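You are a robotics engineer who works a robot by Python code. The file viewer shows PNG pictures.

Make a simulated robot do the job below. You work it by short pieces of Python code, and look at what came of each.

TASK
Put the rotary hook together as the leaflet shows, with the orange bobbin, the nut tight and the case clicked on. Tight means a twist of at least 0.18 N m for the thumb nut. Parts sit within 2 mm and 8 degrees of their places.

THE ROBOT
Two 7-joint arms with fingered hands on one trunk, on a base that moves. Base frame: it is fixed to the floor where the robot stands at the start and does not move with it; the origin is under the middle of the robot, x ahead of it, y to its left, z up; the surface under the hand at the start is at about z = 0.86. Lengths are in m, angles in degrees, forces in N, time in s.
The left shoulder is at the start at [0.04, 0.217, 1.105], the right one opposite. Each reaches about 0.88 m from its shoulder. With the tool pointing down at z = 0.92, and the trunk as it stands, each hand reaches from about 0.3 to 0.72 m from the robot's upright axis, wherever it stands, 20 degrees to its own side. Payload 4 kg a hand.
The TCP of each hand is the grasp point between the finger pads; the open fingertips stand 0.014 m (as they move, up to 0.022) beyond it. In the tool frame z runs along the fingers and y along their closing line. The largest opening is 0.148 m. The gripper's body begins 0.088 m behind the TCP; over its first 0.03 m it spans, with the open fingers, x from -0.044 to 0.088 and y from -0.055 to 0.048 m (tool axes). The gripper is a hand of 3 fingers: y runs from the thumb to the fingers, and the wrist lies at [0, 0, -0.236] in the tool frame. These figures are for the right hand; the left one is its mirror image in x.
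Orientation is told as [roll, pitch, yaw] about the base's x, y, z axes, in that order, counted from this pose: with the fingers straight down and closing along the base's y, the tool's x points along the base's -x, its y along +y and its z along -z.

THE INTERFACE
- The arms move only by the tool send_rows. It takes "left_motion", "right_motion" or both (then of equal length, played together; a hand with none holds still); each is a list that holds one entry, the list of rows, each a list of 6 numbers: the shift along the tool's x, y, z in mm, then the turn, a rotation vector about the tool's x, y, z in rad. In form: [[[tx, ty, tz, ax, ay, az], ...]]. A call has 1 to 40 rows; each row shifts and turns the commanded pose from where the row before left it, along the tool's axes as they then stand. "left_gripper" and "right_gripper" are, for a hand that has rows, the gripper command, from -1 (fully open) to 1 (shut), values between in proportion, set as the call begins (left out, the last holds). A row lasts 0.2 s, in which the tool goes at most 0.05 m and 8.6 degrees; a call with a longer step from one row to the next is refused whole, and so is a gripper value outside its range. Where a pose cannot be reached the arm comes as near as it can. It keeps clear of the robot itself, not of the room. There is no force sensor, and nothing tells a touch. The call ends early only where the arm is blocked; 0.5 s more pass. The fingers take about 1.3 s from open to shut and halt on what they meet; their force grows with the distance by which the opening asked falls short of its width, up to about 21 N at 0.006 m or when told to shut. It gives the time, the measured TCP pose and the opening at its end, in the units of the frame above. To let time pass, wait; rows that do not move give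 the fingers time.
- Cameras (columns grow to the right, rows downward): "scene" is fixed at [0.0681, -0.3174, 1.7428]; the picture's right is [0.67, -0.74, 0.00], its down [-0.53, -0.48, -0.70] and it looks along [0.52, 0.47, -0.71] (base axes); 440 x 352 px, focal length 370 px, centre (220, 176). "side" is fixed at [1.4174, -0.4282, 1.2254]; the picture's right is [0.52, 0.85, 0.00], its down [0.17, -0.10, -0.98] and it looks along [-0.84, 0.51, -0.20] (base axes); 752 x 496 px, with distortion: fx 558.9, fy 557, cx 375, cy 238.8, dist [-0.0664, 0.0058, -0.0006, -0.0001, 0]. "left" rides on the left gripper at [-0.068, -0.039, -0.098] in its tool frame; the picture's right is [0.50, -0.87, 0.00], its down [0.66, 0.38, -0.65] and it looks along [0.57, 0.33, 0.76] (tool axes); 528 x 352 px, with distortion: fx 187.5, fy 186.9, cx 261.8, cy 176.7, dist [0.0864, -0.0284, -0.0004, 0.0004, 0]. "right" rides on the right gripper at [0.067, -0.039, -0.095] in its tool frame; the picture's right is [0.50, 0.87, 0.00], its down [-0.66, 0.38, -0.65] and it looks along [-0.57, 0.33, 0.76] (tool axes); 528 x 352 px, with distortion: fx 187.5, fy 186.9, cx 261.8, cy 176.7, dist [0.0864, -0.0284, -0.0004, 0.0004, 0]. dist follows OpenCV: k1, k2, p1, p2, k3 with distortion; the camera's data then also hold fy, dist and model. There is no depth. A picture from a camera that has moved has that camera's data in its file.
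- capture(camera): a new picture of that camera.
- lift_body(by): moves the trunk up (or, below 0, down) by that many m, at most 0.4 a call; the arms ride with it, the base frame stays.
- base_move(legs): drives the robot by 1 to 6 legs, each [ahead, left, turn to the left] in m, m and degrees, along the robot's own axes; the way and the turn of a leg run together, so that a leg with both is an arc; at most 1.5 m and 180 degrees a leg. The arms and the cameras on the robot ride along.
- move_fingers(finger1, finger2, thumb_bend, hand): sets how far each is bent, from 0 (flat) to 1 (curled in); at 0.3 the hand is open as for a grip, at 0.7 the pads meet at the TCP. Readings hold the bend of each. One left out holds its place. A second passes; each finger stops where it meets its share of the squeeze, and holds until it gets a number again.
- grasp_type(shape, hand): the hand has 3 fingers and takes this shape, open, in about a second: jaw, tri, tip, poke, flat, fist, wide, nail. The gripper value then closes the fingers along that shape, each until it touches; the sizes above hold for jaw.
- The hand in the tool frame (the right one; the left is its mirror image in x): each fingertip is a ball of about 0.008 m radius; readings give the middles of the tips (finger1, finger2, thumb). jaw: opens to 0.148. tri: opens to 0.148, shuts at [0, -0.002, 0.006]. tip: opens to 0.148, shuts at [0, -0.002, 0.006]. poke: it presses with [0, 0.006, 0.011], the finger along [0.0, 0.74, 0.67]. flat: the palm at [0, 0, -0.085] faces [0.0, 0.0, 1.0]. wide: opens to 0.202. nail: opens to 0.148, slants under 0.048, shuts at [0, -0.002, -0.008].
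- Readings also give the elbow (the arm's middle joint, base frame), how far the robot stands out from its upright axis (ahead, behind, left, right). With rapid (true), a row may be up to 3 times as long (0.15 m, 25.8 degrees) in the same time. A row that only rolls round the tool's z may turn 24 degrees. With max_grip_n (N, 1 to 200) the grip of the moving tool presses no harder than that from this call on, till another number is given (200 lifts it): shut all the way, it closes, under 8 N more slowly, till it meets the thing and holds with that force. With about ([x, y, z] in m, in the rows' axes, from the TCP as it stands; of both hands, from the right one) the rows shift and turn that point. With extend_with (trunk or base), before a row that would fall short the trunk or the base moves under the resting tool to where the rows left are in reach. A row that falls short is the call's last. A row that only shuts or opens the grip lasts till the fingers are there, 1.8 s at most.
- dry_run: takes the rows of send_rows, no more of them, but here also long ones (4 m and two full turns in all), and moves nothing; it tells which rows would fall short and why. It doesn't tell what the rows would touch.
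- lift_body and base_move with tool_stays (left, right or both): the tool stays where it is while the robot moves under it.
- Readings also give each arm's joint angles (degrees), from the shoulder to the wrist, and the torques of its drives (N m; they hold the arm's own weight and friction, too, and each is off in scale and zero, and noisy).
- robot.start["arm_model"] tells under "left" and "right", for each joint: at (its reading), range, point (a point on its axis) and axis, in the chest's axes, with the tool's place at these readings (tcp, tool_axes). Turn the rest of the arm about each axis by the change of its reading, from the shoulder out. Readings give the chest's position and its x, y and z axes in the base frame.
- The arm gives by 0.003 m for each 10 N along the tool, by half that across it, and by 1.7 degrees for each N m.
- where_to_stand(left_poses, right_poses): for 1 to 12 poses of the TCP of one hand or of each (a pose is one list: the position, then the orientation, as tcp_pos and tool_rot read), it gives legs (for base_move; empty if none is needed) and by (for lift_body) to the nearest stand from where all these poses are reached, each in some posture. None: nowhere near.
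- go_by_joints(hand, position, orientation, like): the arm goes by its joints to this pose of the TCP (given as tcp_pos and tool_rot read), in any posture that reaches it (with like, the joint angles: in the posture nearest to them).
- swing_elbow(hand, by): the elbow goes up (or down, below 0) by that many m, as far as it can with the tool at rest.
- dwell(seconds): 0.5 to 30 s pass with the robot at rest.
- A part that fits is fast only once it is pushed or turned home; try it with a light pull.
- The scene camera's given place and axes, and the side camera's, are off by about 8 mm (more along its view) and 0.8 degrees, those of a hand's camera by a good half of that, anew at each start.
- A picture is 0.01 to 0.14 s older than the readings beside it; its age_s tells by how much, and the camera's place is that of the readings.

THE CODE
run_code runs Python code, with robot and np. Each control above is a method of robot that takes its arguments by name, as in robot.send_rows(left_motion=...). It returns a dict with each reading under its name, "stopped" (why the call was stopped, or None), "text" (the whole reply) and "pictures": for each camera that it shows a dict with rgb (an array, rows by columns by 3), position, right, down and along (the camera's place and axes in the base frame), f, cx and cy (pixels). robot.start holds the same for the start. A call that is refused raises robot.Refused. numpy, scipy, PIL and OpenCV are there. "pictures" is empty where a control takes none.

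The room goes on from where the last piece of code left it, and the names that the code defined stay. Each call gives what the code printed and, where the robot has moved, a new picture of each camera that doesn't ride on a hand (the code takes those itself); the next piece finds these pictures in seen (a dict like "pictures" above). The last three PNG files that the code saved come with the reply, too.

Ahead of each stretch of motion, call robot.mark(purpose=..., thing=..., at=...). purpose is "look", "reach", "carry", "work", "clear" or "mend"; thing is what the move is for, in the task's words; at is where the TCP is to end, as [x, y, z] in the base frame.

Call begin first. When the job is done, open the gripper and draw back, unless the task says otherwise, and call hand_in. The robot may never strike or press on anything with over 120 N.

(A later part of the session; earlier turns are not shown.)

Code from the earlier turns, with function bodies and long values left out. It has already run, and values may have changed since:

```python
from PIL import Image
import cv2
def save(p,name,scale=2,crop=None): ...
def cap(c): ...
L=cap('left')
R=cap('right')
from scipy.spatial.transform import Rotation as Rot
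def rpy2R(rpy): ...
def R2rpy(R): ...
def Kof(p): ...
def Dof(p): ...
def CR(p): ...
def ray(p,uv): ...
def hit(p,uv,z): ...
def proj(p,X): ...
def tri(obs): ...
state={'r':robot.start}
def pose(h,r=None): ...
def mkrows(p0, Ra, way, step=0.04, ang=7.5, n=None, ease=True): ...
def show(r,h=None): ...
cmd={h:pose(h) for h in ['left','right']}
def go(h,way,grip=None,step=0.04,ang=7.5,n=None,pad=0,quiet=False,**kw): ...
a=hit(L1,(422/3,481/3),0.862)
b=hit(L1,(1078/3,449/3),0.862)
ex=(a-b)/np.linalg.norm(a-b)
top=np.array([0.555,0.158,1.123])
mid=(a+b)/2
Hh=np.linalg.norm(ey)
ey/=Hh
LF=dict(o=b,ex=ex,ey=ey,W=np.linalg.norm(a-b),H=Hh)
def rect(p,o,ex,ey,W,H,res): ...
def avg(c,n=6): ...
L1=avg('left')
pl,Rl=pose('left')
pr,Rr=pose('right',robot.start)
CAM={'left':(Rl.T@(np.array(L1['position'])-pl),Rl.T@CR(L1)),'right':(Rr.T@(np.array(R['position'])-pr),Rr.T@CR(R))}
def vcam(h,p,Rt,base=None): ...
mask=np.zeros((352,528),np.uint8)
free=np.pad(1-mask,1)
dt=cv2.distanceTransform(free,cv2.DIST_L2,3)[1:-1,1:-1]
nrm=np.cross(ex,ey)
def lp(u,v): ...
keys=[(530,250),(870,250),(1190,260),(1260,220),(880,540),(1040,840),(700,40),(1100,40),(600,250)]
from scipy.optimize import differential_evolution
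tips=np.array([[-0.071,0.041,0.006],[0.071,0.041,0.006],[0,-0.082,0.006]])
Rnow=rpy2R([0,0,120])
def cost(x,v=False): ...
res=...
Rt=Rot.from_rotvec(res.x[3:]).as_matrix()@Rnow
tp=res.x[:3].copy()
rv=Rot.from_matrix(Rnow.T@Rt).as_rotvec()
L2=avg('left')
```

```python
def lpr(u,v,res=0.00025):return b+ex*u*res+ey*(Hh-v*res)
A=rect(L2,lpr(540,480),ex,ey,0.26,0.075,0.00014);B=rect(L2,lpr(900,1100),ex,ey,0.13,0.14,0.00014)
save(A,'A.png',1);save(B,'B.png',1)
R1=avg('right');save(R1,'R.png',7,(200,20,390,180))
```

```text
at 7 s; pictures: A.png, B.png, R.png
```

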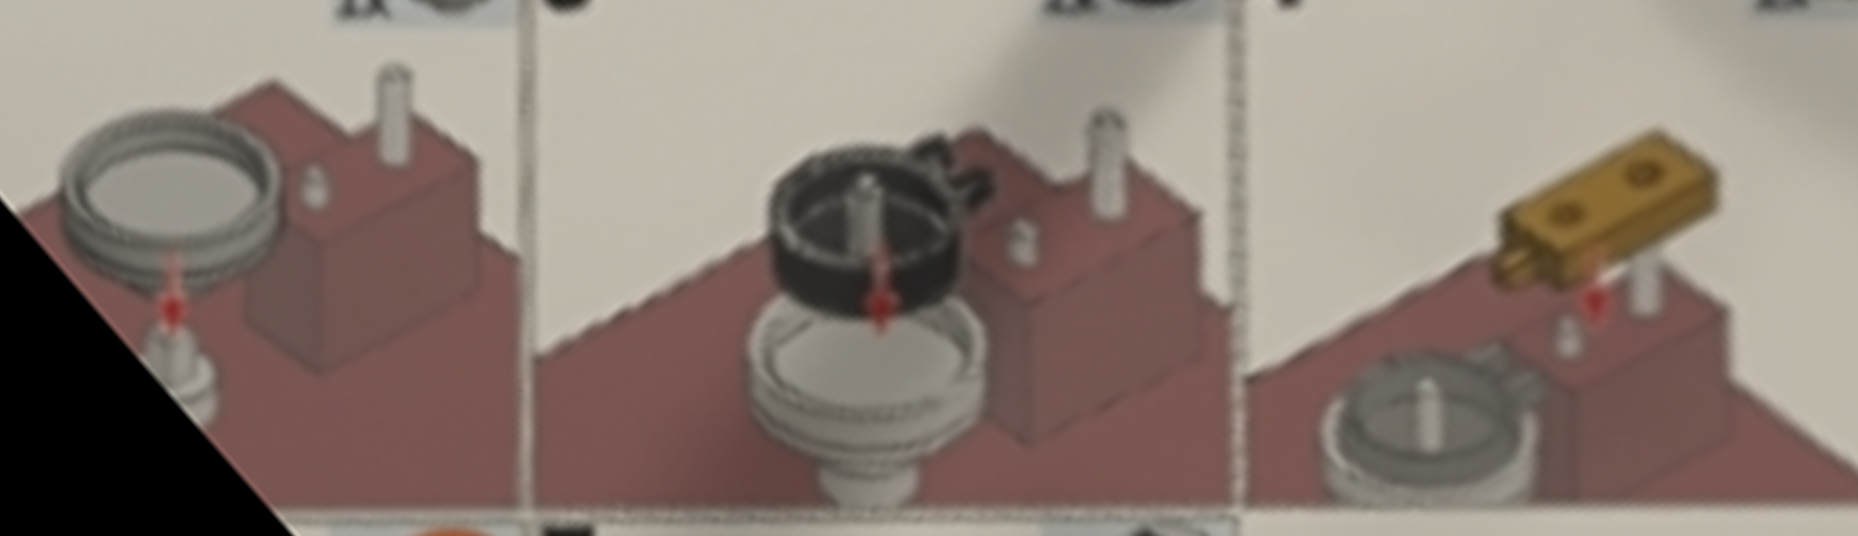

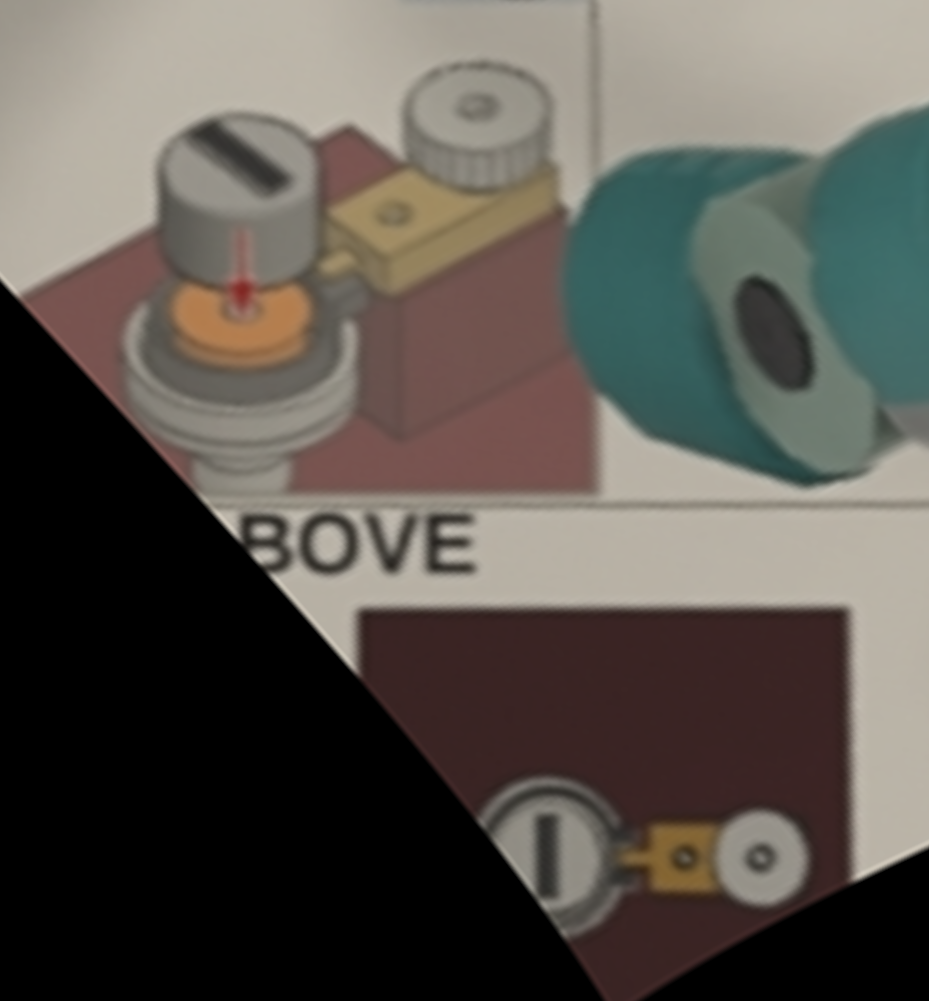

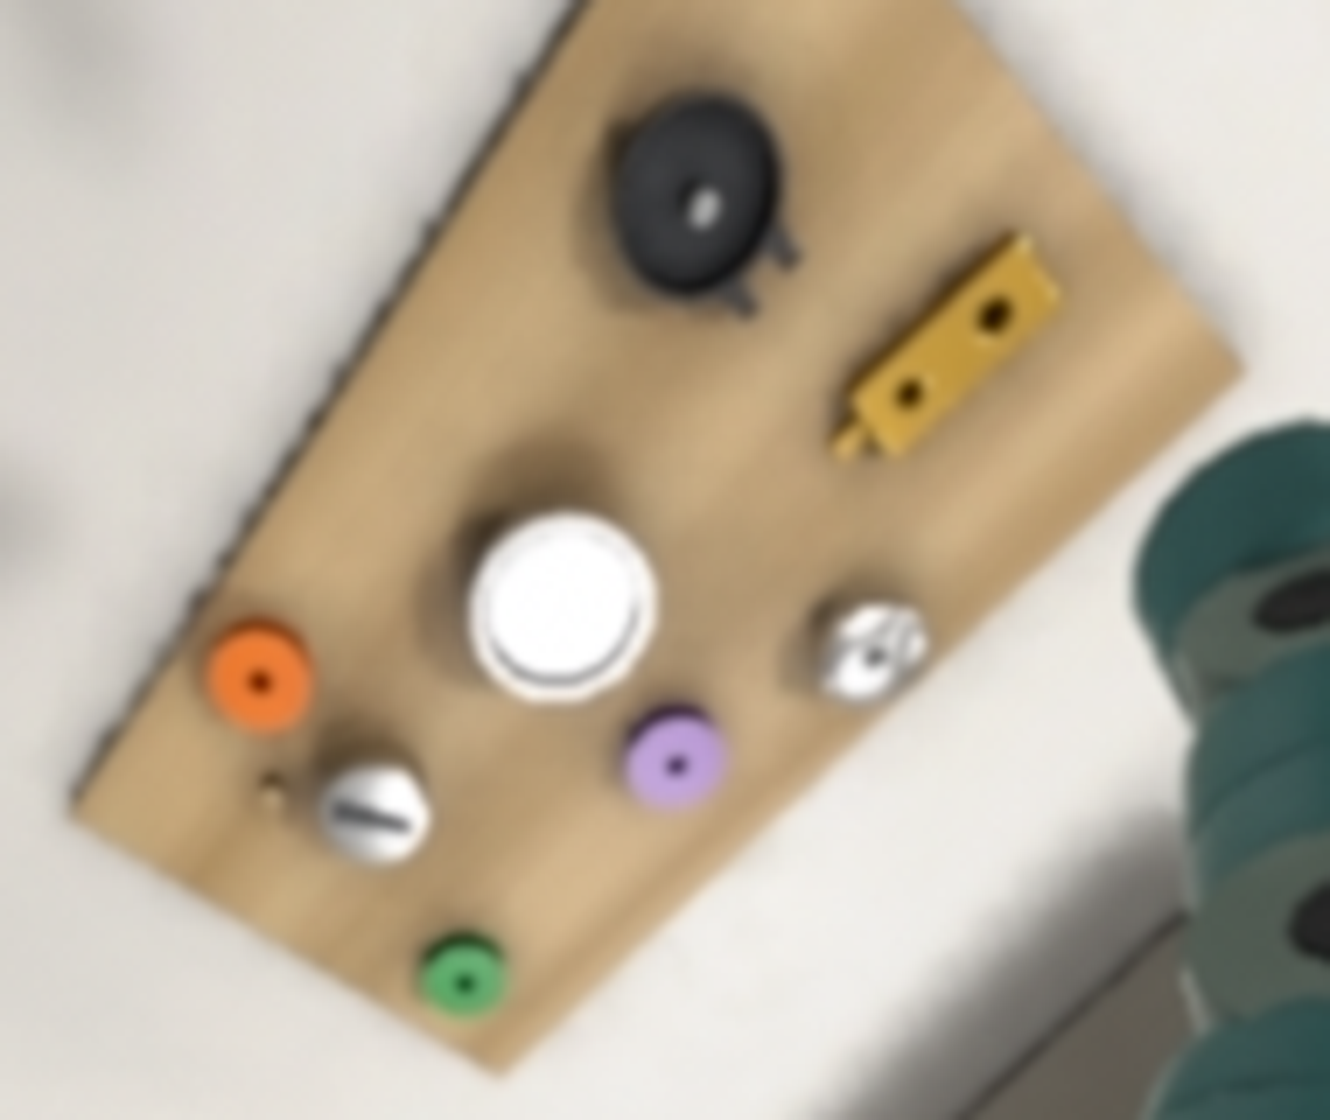

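```python
for p_,(pp,RR) in [(L,pose('left',robot.start)),(L1,(pl,Rl)),(L2,pose('left'))]:
    print(RR.T@(np.array(p_['position'])-pp),np.degrees(Rot.from_matrix((RR.T@CR(p_))@CAM['left'][1].T).as_rotvec()))
for p_,(pp,RR) in [(R,pose('right',robot.start)),(R1,pose('right'))]:
    print(RR.T@(np.array(p_['position'])-pp),np.degrees(Rot.from_matrix((RR.T@CR(p_))@CAM['right'][1].T).as_rotvec()))
rr=robot.capture(camera='right');print(rr.keys())
def cpx(u,v,s=7,o=(200,20)):return np.array([(u+0.5)/s-0.5+o[0],(v+0.5)/s-0.5+o[1]])
for n,uv,z in [('hook',(563,608),.888),('basketpin',(705,208),.882),('forkA',(790,258),.878),('forkB',(745,305),.878),('fh1',(909,394),.873),('fh2',(995,315),.873),('nut',(875,655),.876),('orange',(261,682),.876),('case',(371,817),.883),('purple',(677,765),.876),('green',(464,984),.876),('peg',(272,795),.873),('c1',(1245,370),.866),('c2',(500,1078),.866),('c3',(75,812),.866)]:
    print(n,hit(R1,cpx(*uv),z))
print(np.linalg.norm(hit(R1,cpx(470,620),.888)-hit(R1,cpx(657,600),.888)))
```

```text
[-0.0682 -0.0365 -0.0973] [0.1064 0.0204 0.0571]
[-0.0684 -0.0399 -0.0972] [ 0. -0. -0.]
[-0.0691 -0.0409 -0.0974] [-0.035  -0.1004  0.0102]
[ 0.0661 -0.0399 -0.0962] [0. 0. 0.]
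[ 0.0661 -0.0398 -0.0963] [ 0.0522  0.0561 -0.0009]
dict_keys(['stopped', 'text', 'taken', 'pictures'])
hook [ 0.5094 -0.1263  0.888 ]
basketpin [ 0.4354 -0.1429  0.882 ]
forkA [ 0.4337 -0.1224  0.878 ]
forkB [ 0.4441 -0.1251  0.878 ]
fh1 [ 0.4401 -0.0829  0.873 ]
fh2 [ 0.421  -0.0779  0.873 ]
nut [ 0.4852 -0.0512  0.876 ]
orange [ 0.5648 -0.1775  0.876 ]
case [ 0.5802 -0.1383  0.883 ]
purple [ 0.5314 -0.0753  0.876 ]
green [ 0.6181 -0.0874  0.876 ]
peg [ 0.5926 -0.1618  0.873 ]
c1 [ 0.403  -0.0209  0.866 ]
c2 [ 0.6504 -0.0545  0.866 ]
c3 [ 0.6279 -0.2047  0.866 ]
0.04250390726449064
at 7 s; pictures: none, as the robot has not moved
```

```python
V={'L':L,'L1':L1,'L2':L2,'R1':R1}
for k,(pp,RR),h in [('L',pose('left',robot.start),'left'),('L1',(pl,Rl),'left'),('L2',pose('left'),'left'),('R1',pose('right'),'right')]:
    V[k].update(tcp=pp,Rt=RR,hand=h)
def view(h,name,n=4):
    p=avg(h,n);pp,RR=pose(h);p.update(tcp=pp,Rt=RR,hand=h,tips=np.array(state['r'][h+'_fingertips']),cmd=cmd[h]);V[name]=p
    print(name,'cam in tool',RR.T@(np.array(p['position'])-pp),'tcp-cmd',pp-cmd[h][0])
    return p
def gv(w): return float(np.clip(1-2*w/0.148,-1,1))
def resample(p0,Ra,way,N):
    P=[p0]+[np.array(w[0],float) for w in way];Rs=[Ra]+[w[1] for w in way]
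    d=[max(np.linalg.norm(P[i+1]-P[i])/0.04,np.degrees(Rot.from_matrix(Rs[i].T@Rs[i+1]).magnitude())/7.5,1e-6) for i in range(len(way))]
    c=np.r_[0,np.cumsum(d)]
    if N is None:return int(np.ceil(c[-1]))
    out=[]
    for s in np.linspace(0,c[-1],N+1)[1:]:
        i=min(np.searchsorted(c,s-1e-9)-1,len(way)-1);i=max(i,0);f=(s-c[i])/d[i]
        out.append((P[i]+(P[i+1]-P[i])*f,Rs[i]@Rot.from_rotvec(Rot.from_matrix(Rs[i].T@Rs[i+1]).as_rotvec()*f).as_matrix()))
    return out
def go2(left=None,right=None,lg=None,rg=None,N=None,dry=False,**kw):
    W={h:w for h,w in [('left',left),('right',right)] if w}
    N=N or max(1,max(resample(*cmd[h],w,None) for h,w in W.items()))
    a={h+'_motion':[mkrows(*cmd[h],resample(*cmd[h],w,N),n=1)] for h,w in W.items()}
    if dry: print(N,robot.dry_run(**a)['text']);return
    if lg is not None:a['left_gripper']=lg
    if rg is not None:a['right_gripper']=rg
    r=robot.send_rows(**a,**kw);state['r']=r
    for h,w in W.items():cmd[h]=(np.array(w[-1][0],float),w[-1][1])
    if r['stopped']:
        print('STOPPED',r['text'])
        for h in W:cmd[h]=pose(h)
    show(r);return r
def Y(a):return rpy2R([0,0,a])
mv=dict(left=[([0.43,0.245,1.19],Y(90))],right=[([0.509,-0.126,0.975],Y(0))])
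go2(**mv,dry=True)
robot.mark(purpose='reach',thing='hook',at=[0.509,-0.126,0.975])
r=go2(**mv,rg=gv(0.075))
print(r['right_fingertips'],r['right_bend'])
save(view('right','R2'),'R.png',3);save(view('left','L3'),'L.png',2)
```

```text
7 every row is in reach
left fingertips at the last pose, as now bent (base frame): [[0.388, 0.317, 1.184], [0.388, 0.175, 1.185], [0.511, 0.246, 1.185]]
right fingertips at the last pose, as now bent (base frame): [[0.438, -0.086, 0.969], [0.58, -0.086, 0.969], [0.509, -0.209, 0.969]]
left [0.4287, 0.2449, 1.1918] [-0.1, 0.3, 89.8] w 0.1478 j [132.4, 41.2, -93.3, 89.8, -117.9, 149.3, -6.5] el [0.2591, 0.436, 1.3027]
right [0.5087, -0.1261, 0.9752] [0.0, 0.1, 0.0] w 0.0753 j [100.3, 29.0, -85.6, 94.5, -122.4, 122.0, 114.5] el [0.3675, -0.3672, 1.1678]
t 9.6 stopped None base [0.001, -0.0034, 0.1] chest [0.0055, 0.0008, 1.1044]
[[0.0391, 0.0215, 0.0057], [-0.0388, 0.0217, 0.0052], [0.0, -0.0456, 0.0064]] [0.5, 0.5, 0.49]
R2 cam in tool [ 0.0673 -0.0401 -0.0957] tcp-cmd [-0.0003 -0.0001  0.0002]
L3 cam in tool [-0.0704 -0.0394 -0.0965] tcp-cmd [-0.0013 -0.0001  0.0018]
at 10 s; pictures: scene, side, R.png, L.png
```

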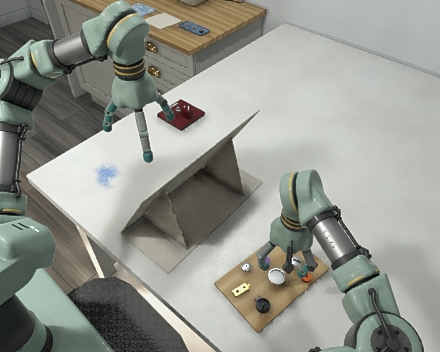

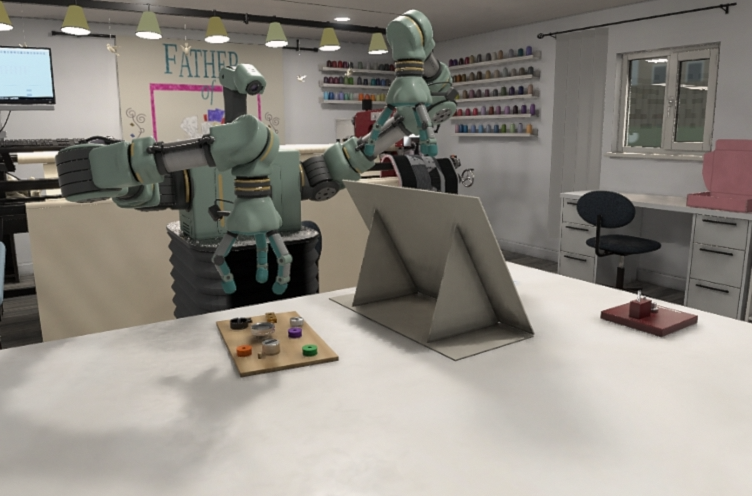

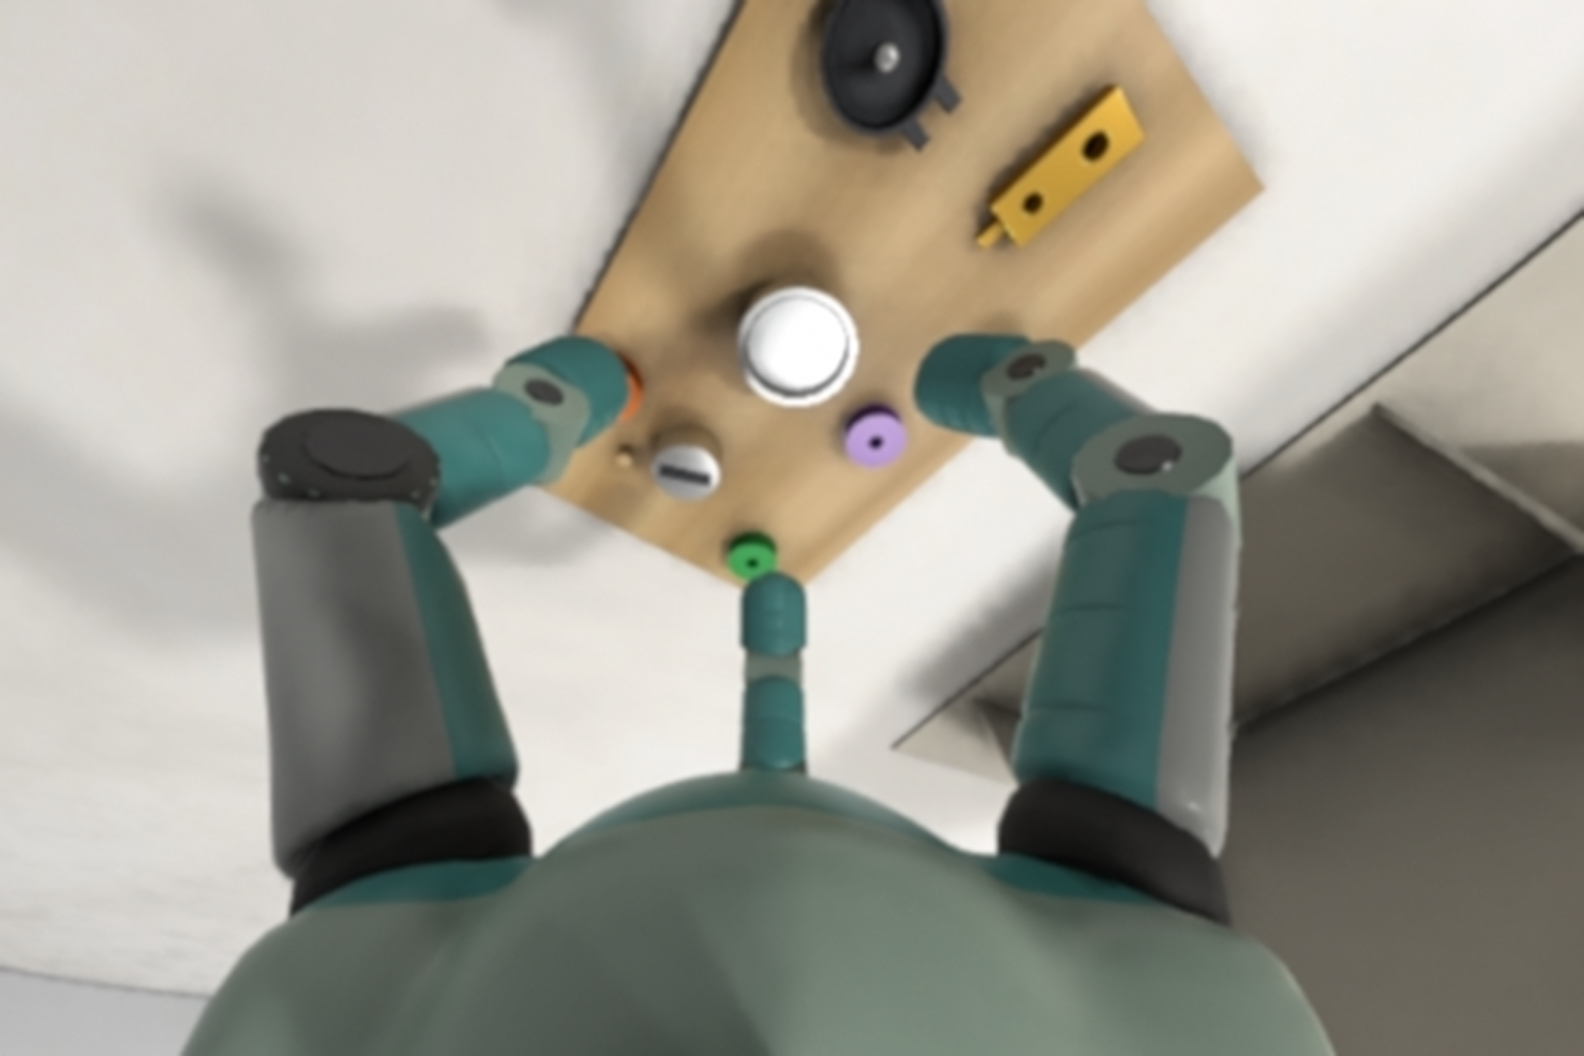

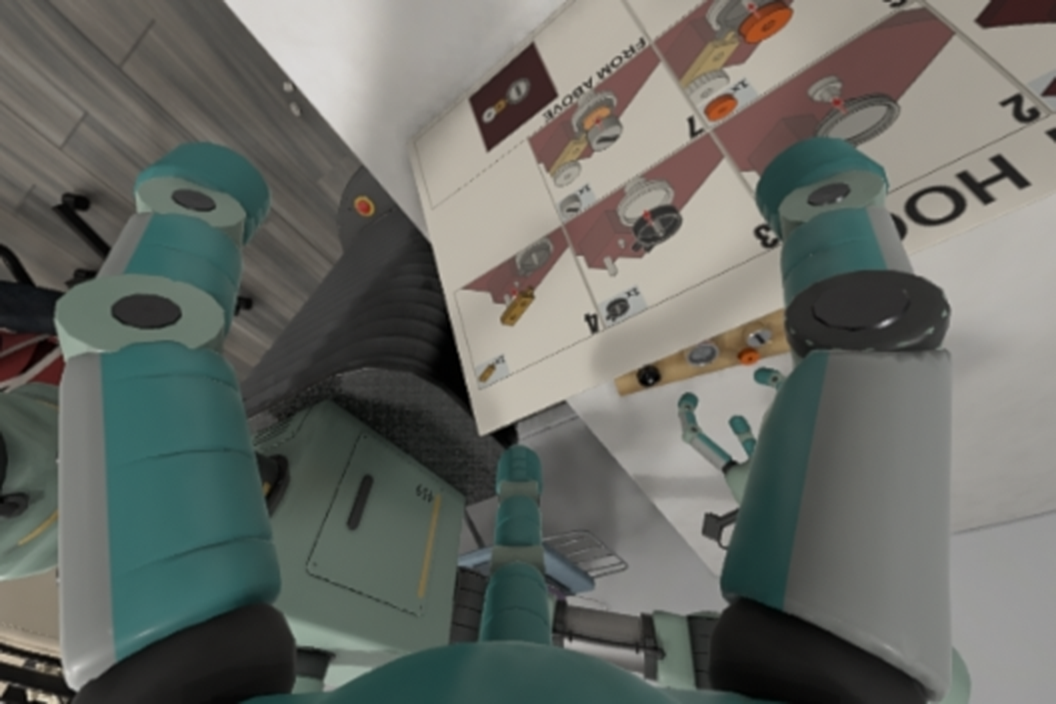

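```python
NOM={'left':(np.array([-0.068,-0.039,-0.098]),None),'right':(np.array([0.067,-0.039,-0.095]),None)}
def nomR(h):
    s=1 if h=='right' else -1
    rt=np.array([0.5,s*np.sqrt(3)/2,0]);c,sn=0.7565,0.654
    hz=np.array([-s*np.sqrt(3)/2,0.5,0]);al=hz*sn+np.array([0,0,c]);al/=np.linalg.norm(al)
    return np.c_[rt,np.cross(al,rt),al]
for h in NOM:NOM[h]=(NOM[h][0],nomR(h));print(np.degrees(Rot.from_matrix(NOM[h][1]@CAM[h][1].T).as_rotvec()))
CAM=dict(NOM)
def toolcam(h):return vcam(h,np.zeros(3),np.eye(3))
def sphere_outline(q,c,r,n=40):
    o=np.array(q['position']);d=c-o;Dd=np.linalg.norm(d);d/=Dd
    u=np.cross(d,[0.3,0.5,0.8]);u/=np.linalg.norm(u);v=np.cross(d,u)
    rr=r*np.sqrt(1-r*r/Dd**2);cc=c-d*r*r/Dd;t=np.linspace(0,2*np.pi,n)
    return proj(q,cc+rr*(np.outer(np.cos(t),u)+np.outer(np.sin(t),v)))
def overlay(p,curves,name,crop=None,s=4,gamma=1,pts=None,grid=False):
    crop=crop or (0,0,p['rgb'].shape[1],p['rgb'].shape[0]);crop=tuple(int(c) for c in crop)
    a=(255*(np.asarray(p['rgb'])/255.)**gamma).astype(np.uint8)
    im=np.array(Image.fromarray(a).crop(crop).resize(((crop[2]-crop[0])*s,(crop[3]-crop[1])*s),Image.BICUBIC))
    cols=[(255,0,0),(0,255,0),(0,80,255),(255,0,255),(0,255,255),(255,255,0)]
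    for i,c in enumerate(curves):
        c=(np.atleast_2d(c)-crop[:2]+0.5)*s-0.5
        if len(c)==1: cv2.drawMarker(im,tuple(int(round(x)) for x in c[0]),cols[i%6],cv2.MARKER_CROSS,9,1)
        else: cv2.polylines(im,[np.round(c*16).astype(np.int32)],False,cols[i%6],1,cv2.LINE_AA,4)
    if name: Image.fromarray(im).save(name)
    return im
def tipsat(r):return np.array([[r*.866,r/2,.006],[-r*.866,r/2,.006],[0,-r,.006]])
q=toolcam('right')
overlay(V['R2'],[sphere_outline(q,t,0.008) for t in tipsat(0.0452)],'A.png',(70,90,430,270),4)
overlay(V['R1'],[sphere_outline(q,t,0.008) for t in tipsat(0.082)],'B.png',(70,60,440,280),4)
q=toolcam('left')
overlay(V['L3'],[sphere_outline(q,t,0.008) for t in tipsat(0.082)],'C.png',(50,50,480,280),3)
```

```text
[ 0.0127  0.0591 -0.0062]
[ 0.0435  0.0254 -0.0315]
at 10 s; pictures: A.png, B.png, C.png
```

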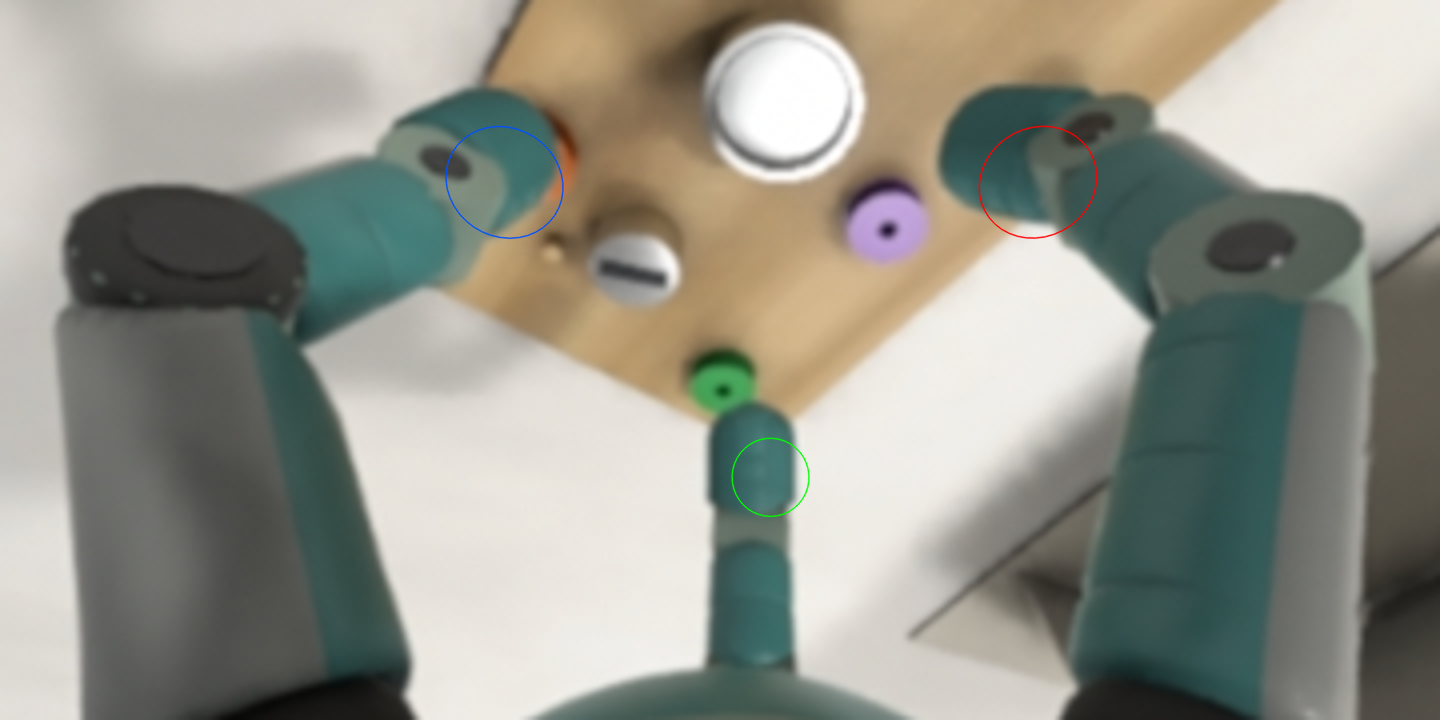

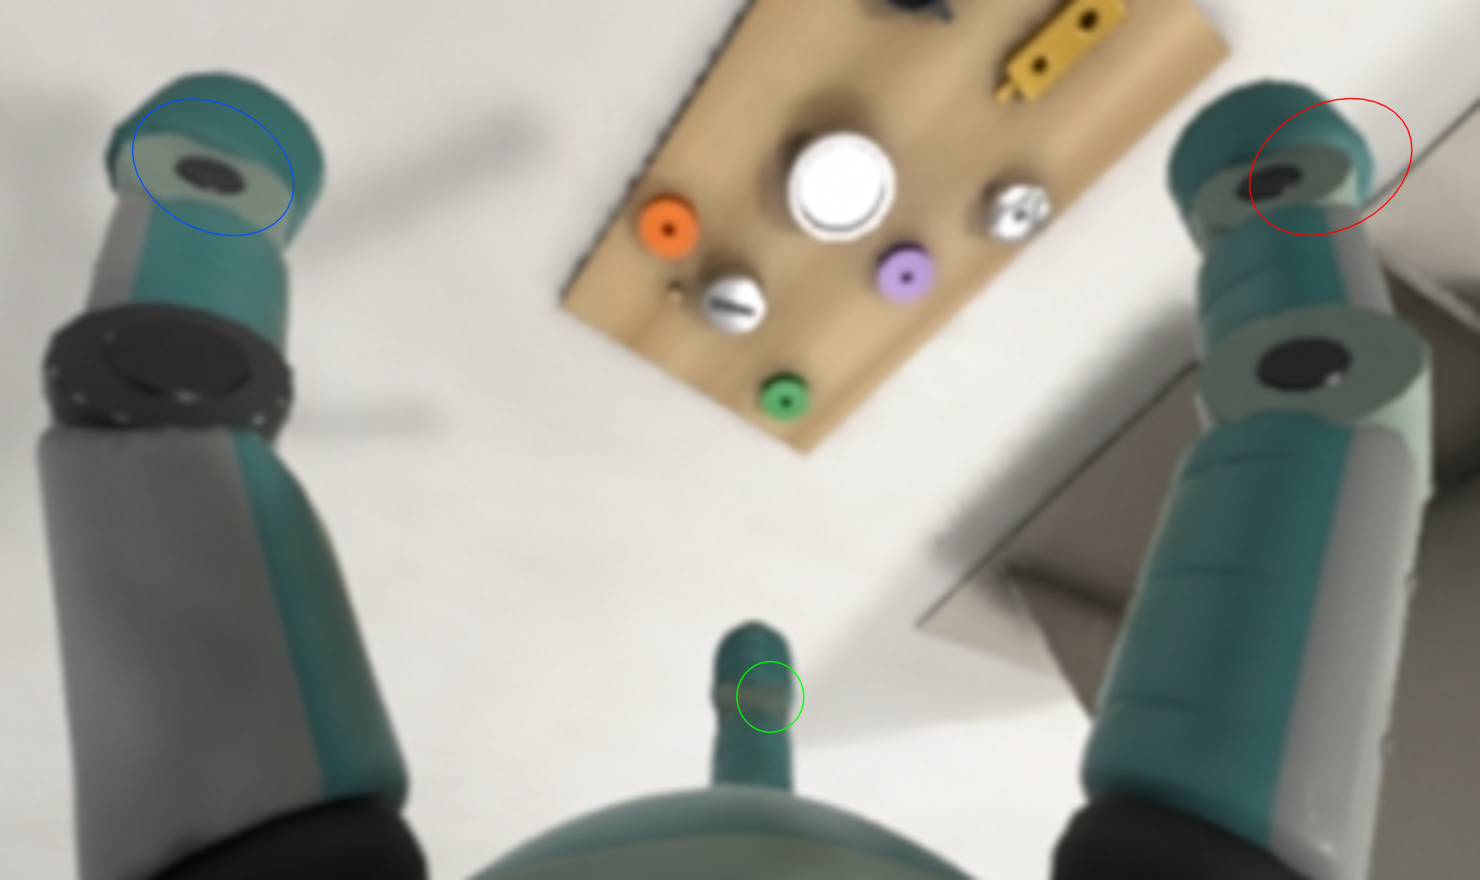

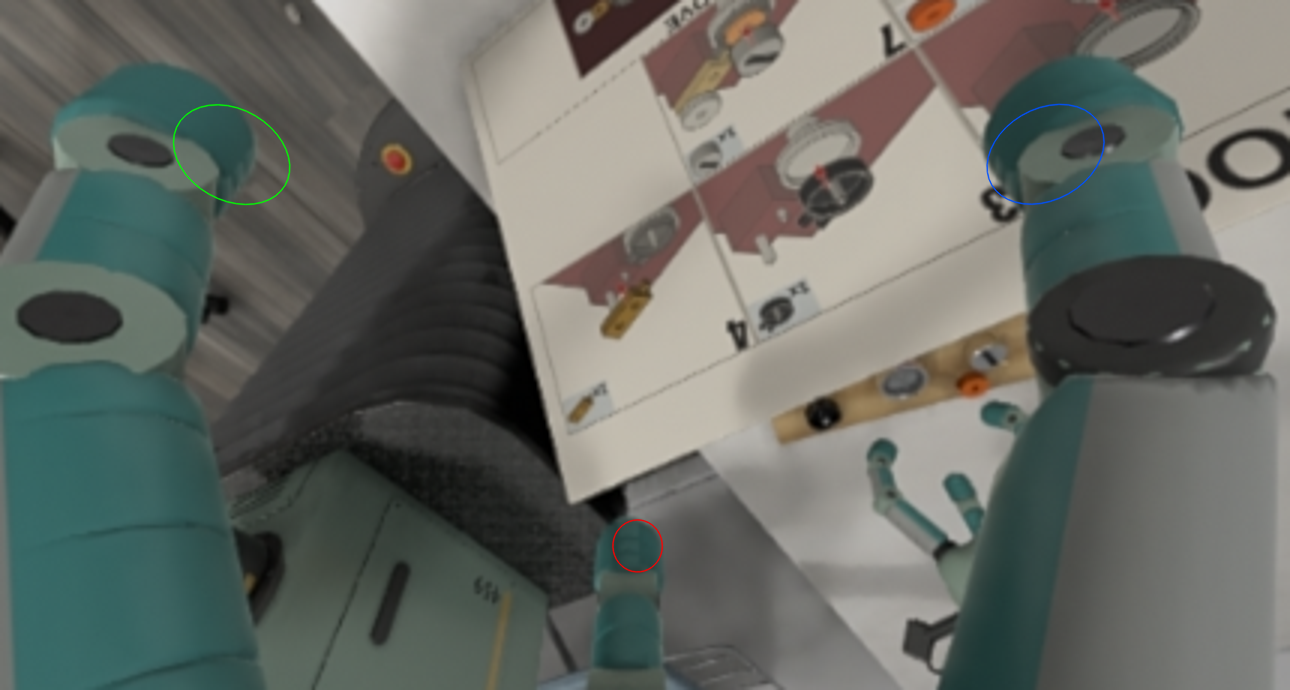

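```python
from scipy.optimize import least_squares
V['L']['cmd']=pose('left',robot.start);V['L1']['cmd']=(np.array([0.56,0.43,1.07]),Y(120));V['L2']['cmd']=(tp,Rt);V['R1']['cmd']=pose('right',robot.start)
def avgR(Rs):return Rot.from_matrix(np.array(Rs)).mean().as_matrix()
def prior_pose(p):
    t,Rc=NOM[p['hand']];Rb=Rot.from_matrix(CR(p)@Rc.T).as_matrix();pb=np.array(p['position'])-Rb@t
    return (pb+p['tcp'])/2,avgR([Rb,p['Rt']])
def cc(name):
    p=V[name];pp,RR=p.get('fit') or prior_pose(p);q=vcam(p['hand'],pp,RR);q['rgb']=p['rgb'];return q
def gray(a):return cv2.cvtColor(a,cv2.COLOR_RGB2GRAY).astype(np.float32)
maskL=cv2.dilate(mask,np.ones((7,7),np.uint8))
def rectL(name,res=0.0005):
    q=cc(name);im=rect(q,LF['o'],LF['ex'],LF['ey'],LF['W'],LF['H'],res)
    xs=np.arange(0,LF['W'],res);ys=np.arange(LF['H'],0,-res)
    X=LF['o']+xs[None,:,None]*LF['ex']+ys[:,None,None]*LF['ey']
    c=(X-q['position'])@CR(q);okk=(c[...,2]>0)&(np.hypot(c[...,0],c[...,1])/c[...,2]<1.7)
    q['rgb']=np.dstack([(1-maskL)*255]*3);q['rgb'][:2]=0;q['rgb'][:,:2]=0;q['rgb'][:,-2:]=0
    m=(rect(q,LF['o'],LF['ex'],LF['ey'],LF['W'],LF['H'],res)[...,0]>250)&okk
    return gray(im),m,X
def match(ga,ma,gb,mb,x,y,hw,sr):
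    if min(x,y)<hw+sr or y+hw+sr>=ga.shape[0] or x+hw+sr>=ga.shape[1]:return None
    if not ma[y-hw:y+hw+1,x-hw:x+hw+1].all():return None
    rs=cv2.matchTemplate(gb[y-hw-sr:y+hw+sr+1,x-hw-sr:x+hw+sr+1],ga[y-hw:y+hw+1,x-hw:x+hw+1],cv2.TM_CCOEFF_NORMED)
    j,i=np.unravel_index(rs.argmax(),rs.shape)
    if rs[j,i]<0.88 or not(0<i<2*sr and 0<j<2*sr):return None
    dx=0.5*(rs[j,i-1]-rs[j,i+1])/(rs[j,i-1]-2*rs[j,i]+rs[j,i+1]);dy=0.5*(rs[j-1,i]-rs[j+1,i])/(rs[j-1,i]-2*rs[j,i]+rs[j+1,i])
    xx,yy=x+i-sr,y+j-sr
    if not mb[yy-hw:yy+hw+1,xx-hw:xx+hw+1].all():return None
    return xx+dx,yy+dy
def leafobs(sr):
    G={n:rectL(n) for n in ['L','L1','L2','L3']}
    G={n:(cv2.GaussianBlur(g,(0,0),1.5 if n!='L1' else .8),m,X) for n,(g,m,X) in G.items()}
    obs=[];P={}
    for ref in ['L1','L3']:
        g,m,X=G[ref]
        pts=cv2.goodFeaturesToTrack(g,45,0.03,35,mask=cv2.erode(m.astype(np.uint8),np.ones((45,45))),blockSize=15)[:,0].astype(int)
        for x,y in pts:
            o=[(ref,proj(cc(ref),X[y,x])[0])]
            for n in G:
                if n==ref:continue
                mm=match(g,m,G[n][0],G[n][1],x,y,20,sr)
                if mm:o.append((n,proj(cc(n),LF['o']+LF['ex']*mm[0]*.0005+LF['ey']*(LF['H']-mm[1]*.0005))[0]))
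            if len(o)>1:
                k='lf%s_%d_%d'%(ref,x,y);P[k]=X[y,x];obs+=[(n,k,uv) for n,uv in o]
    return obs,P
obs,P=leafobs(45)
print(len(P),{n:sum(o[0]==n for o in obs) for n in ['L','L1','L2','L3']})
def fastproj(c):
    x=c[:,0]/c[:,2];y=c[:,1]/c[:,2];r2=x*x+y*y;k=1+0.0864*r2-0.0284*r2*r2;p1=-0.0004;p2=0.0004
    return np.c_[187.5*(x*k+2*p1*x*y+p2*(r2+2*x*x))+261.8,186.9*(y*k+p1*(r2+2*y*y)+2*p2*x*y)+176.7]
def rvm(v):return Rot.from_rotvec(v).as_matrix()
def BA(obs,P,hands=('left',),extra=None,nextra=0,x0e=None,sp=0.0006,sa=0.08,spx=0.3,camprior=None,verbose=True,store=True):
    vs=sorted({o[0] for o in obs});ks=list(P);pr={v:prior_pose(V[v]) for v in vs}
    idx={v:([ks.index(o[1]) for o in obs if o[0]==v],np.array([o[2] for o in obs if o[0]==v])) for v in vs}
    nh=len(hands);P0=np.array([P[k] for k in ks])
    def unpack(x):
        C=dict(CAM)
        for i,h in enumerate(hands):C[h]=(NOM[h][0]+x[6*i:6*i+3]*1e-3,rvm(np.radians(x[6*i+3:6*i+6]))@NOM[h][1])
        y=x[6*nh:6*nh+6*len(vs)].reshape(-1,6)
        T={v:(pr[v][0]+y[i,:3]*sp,rvm(np.radians(y[i,3:]*sa))@pr[v][1]) for i,v in enumerate(vs)}
        X=P0+x[6*nh+6*len(vs):6*nh+6*len(vs)+3*len(ks)].reshape(-1,3)*1e-3
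        return C,T,X,y,x[len(x)-nextra:]
    def f(x,parts=False):
        C,T,X,y,e=unpack(x);out=[];d={}
        for v in vs:
            t,Rc=C[V[v]['hand']];pp,RR=T[v]
            d[v]=fastproj((X[idx[v][0]]-(pp+RR@t))@(RR@Rc))-idx[v][1]
            w=d[v].ravel()/spx;out.append(np.sign(w)*np.sqrt(2*(np.sqrt(1+w*w/2)-1)*2))
        out.append(y.ravel())
        for i in range(nh):out+= [x[6*i:6*i+3]/5,x[6*i+3:6*i+6]/0.5]
        if extra:out.append(extra(C,T,dict(zip(ks,X)),e))
        return d if parts else np.concatenate(out)
    x0=np.zeros(6*nh+6*len(vs)+3*len(ks)+nextra)
    if nextra:x0[-nextra:]=x0e
    s=least_squares(f,x0,method='lm',diff_step=None,x_scale=1.0)
    C,T,X,y,e=unpack(s.x);sd=np.sqrt(np.diag(np.linalg.pinv(s.jac.T@s.jac)))
    if verbose:
        for i,h in enumerate(hands):print(h,'cam',s.x[6*i:6*i+6].round(2),'sd',sd[6*i:6*i+6].round(2))
        for i,(v,d) in enumerate(f(s.x,True).items()):print(v,len(d),'rms %.2f max %.2f'%(np.sqrt((d**2).mean()),abs(d).max()),'dpos',(y[i,:3]*sp*1e3).round(1),'drot',(y[i,3:]*sa).round(2),'fit-cmd',((T[v][0]-V[v]['cmd'][0])*1e3).round(1))
        if nextra:print('extra',e.round(2),sd[-nextra:].round(2))
    if store:
        CAM.update(C)
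        for v in vs:V[v]['fit']=T[v]
    return dict(zip(ks,X)),e,f(s.x,True)
X,e,d=BA(obs,P)
def refit_plane(X):
    A=np.array([v for k,v in X.items() if k.startswith('lf')]);c=np.median(A,0)
    for i in range(3):
        n=np.linalg.svd(A-A.mean(0))[2][2];dd=(A-A.mean(0))@n;c=A.mean(0);A=A[abs(dd)<max(2.5*dd.std(),3e-4)]
    n*=np.sign(n[1]);print('plane',n,dd.std())
    LF['o']=LF['o']-n*((LF['o']-c)@n);LF['ex']=LF['ex']-n*(LF['ex']@n);LF['ex']/=np.linalg.norm(LF['ex']);LF['ey']=np.cross(n,LF['ex'])
refit_plane(X)
obs,P=leafobs(8);print(len(P));X,e,d=BA(obs,P);refit_plane(X)
```

```text
52 {'L': 19, 'L1': 47, 'L2': 30, 'L3': 52}
left cam [ 5.38 -1.5   0.58  0.09  0.04  0.35] sd [0.72 0.84 0.93 0.13 0.09 0.17]
L 19 rms 0.03 max 0.06 dpos [ 0.   0.  -0.2] drot [-0.01  0.01 -0.  ] fit-cmd [ 0.1  1.2 -0.6]
L1 47 rms 0.05 max 0.16 dpos [0.1 0.  0.1] drot [-0.    0.02  0.01] fit-cmd [-0.1  1.  -0.2]
L2 30 rms 0.10 max 0.59 dpos [0.2 0.1 0.1] drot [ 0.01 -0.02 -0.01] fit-cmd [-1.1  0.2  0.4]
L3 52 rms 0.06 max 0.36 dpos [-0.3 -0.2 -0. ] drot [0. 0. 0.] fit-cmd [-1.2  0.9  1. ]
plane [-0.042   0.8644  0.5011] 0.00011867521323271391
58
left cam [ 5.33 -1.41  0.6   0.11  0.04  0.32] sd [0.69 0.8  0.92 0.12 0.09 0.16]
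L 23 rms 0.03 max 0.11 dpos [-0.   0.  -0.1] drot [-0.01  0.01 -0.  ] fit-cmd [ 0.1  1.2 -0.5]
L1 52 rms 0.05 max 0.24 dpos [0.  0.  0.1] drot [-0.    0.02  0.01] fit-cmd [-0.1  1.  -0.1]
L2 32 rms 0.09 max 0.57 dpos [0.2 0.2 0. ] drot [ 0.01 -0.01 -0.  ] fit-cmd [-1.   0.2  0.4]
L3 58 rms 0.05 max 0.34 dpos [-0.2 -0.2 -0.1] drot [-0. -0. -0.] fit-cmd [-1.2  0.9  1. ]
plane [-0.0427  0.8644  0.5011] 8.933405364523094e-05
at 10 s; pictures: none, as the robot has not moved
```

```python
def blob(p,uv,rad,dark=True,fr=0.5,ch=None,S_=6,ret=False):
    a=np.asarray(p['rgb']).astype(np.float32);g=a.mean(2) if ch is None else a@np.array(ch,np.float32)
    u0,v0=int(round(uv[0])),int(round(uv[1]));w=int(rad)
    g=np.pad(g,w,mode='edge')[v0:v0+2*w+1,u0:u0+2*w+1]
    G=cv2.resize(g,None,fx=S_,fy=S_,interpolation=cv2.INTER_CUBIC)
    if not dark:G=-G
    c=int((w+.5)*S_);yy,xx=np.mgrid[:G.shape[0],:G.shape[1]];rr=np.hypot(xx-c,yy-c)/S_
    inner=np.where(rr<max(1.5,w*.3),G,1e9);j,i=np.unravel_index(inner.argmin(),G.shape);lo=G[j,i]
    hi=np.median(G[(rr>w*.7)&(rr<w)])
    for it in range(3):
        n,lab=cv2.connectedComponents((G<lo+(hi-lo)*fr).astype(np.uint8));m=(lab==lab[j,i]).astype(np.uint8)
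        cs=max(cv2.findContours(m,cv2.RETR_EXTERNAL,cv2.CHAIN_APPROX_NONE)[0],key=len);hull=cv2.convexHull(cs);m=np.zeros_like(m);cv2.fillConvexPoly(m,hull,1)
        ring=cv2.dilate(m,np.ones((4*S_+1,)*2,np.uint8))-cv2.dilate(m,np.ones((2*S_+1,)*2,np.uint8))
        if ring.sum():hi=np.median(G[ring>0])
    M=cv2.moments(m);ctr=np.array([M['m10']/M['m00'],M['m01']/M['m00']])
    f=lambda z:(z+.5)/S_-.5+np.array([u0-w,v0-w])
    return (f(ctr),f(hull[:,0].astype(float))) if ret else f(ctr)
def px(u,v,s,o=(0,0)):return np.array([(u+0.5)/s-0.5+o[0],(v+0.5)/s-0.5+o[1]])
ims=[];pins={}
for nm,lst in [('L3',[('f1d',(97,100),16),('thd',(414,97),16),('f1m',(73,155.5),24)]),('R1',[('f1d',(387,105),12),('thd',(122,103.5),13),('f1m',(395.5,150.5),17)]),('R2',[('f1d',(342,122),10),('thd',(181,130),10),('f1m',(382.5,151.5),16)])]:
    cs=[]
    for k,uv,rad in lst:
        c,hl=blob(V[nm],uv,rad,ret=True,fr=0.55);pins[nm,k]=c;ims.append(cv2.resize(overlay(V[nm],[hl,c],None,(int(uv[0])-25,int(uv[1])-18,int(uv[0])+25,int(uv[1])+18),8,0.7),(400,288)))
print(pins)
Image.fromarray(np.vstack([np.hstack(ims[i*3:i*3+3]) for i in range(3)])).save('A.png')
save(V['R2'],'B.png',6,(190,0,430,200))
```

```text
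{('L3', 'f1d'): array([96.4368, 99.8304]), ('L3', 'thd'): array([413.836,  96.753]), ('L3', 'f1m'): array([ 72.6889, 155.4549]), ('R1', 'f1d'): array([386.739 , 105.1851]), ('R1', 'thd'): array([122.0696, 103.2915]), ('R1', 'f1m'): array([395.2235, 150.6117]), ('R2', 'f1d'): array([341.2953, 121.7581]), ('R2', 'thd'): array([180.9012, 130.2067]), ('R2', 'f1m'): array([381.9878, 151.4271])}
at 10 s; pictures: A.png, B.png
```

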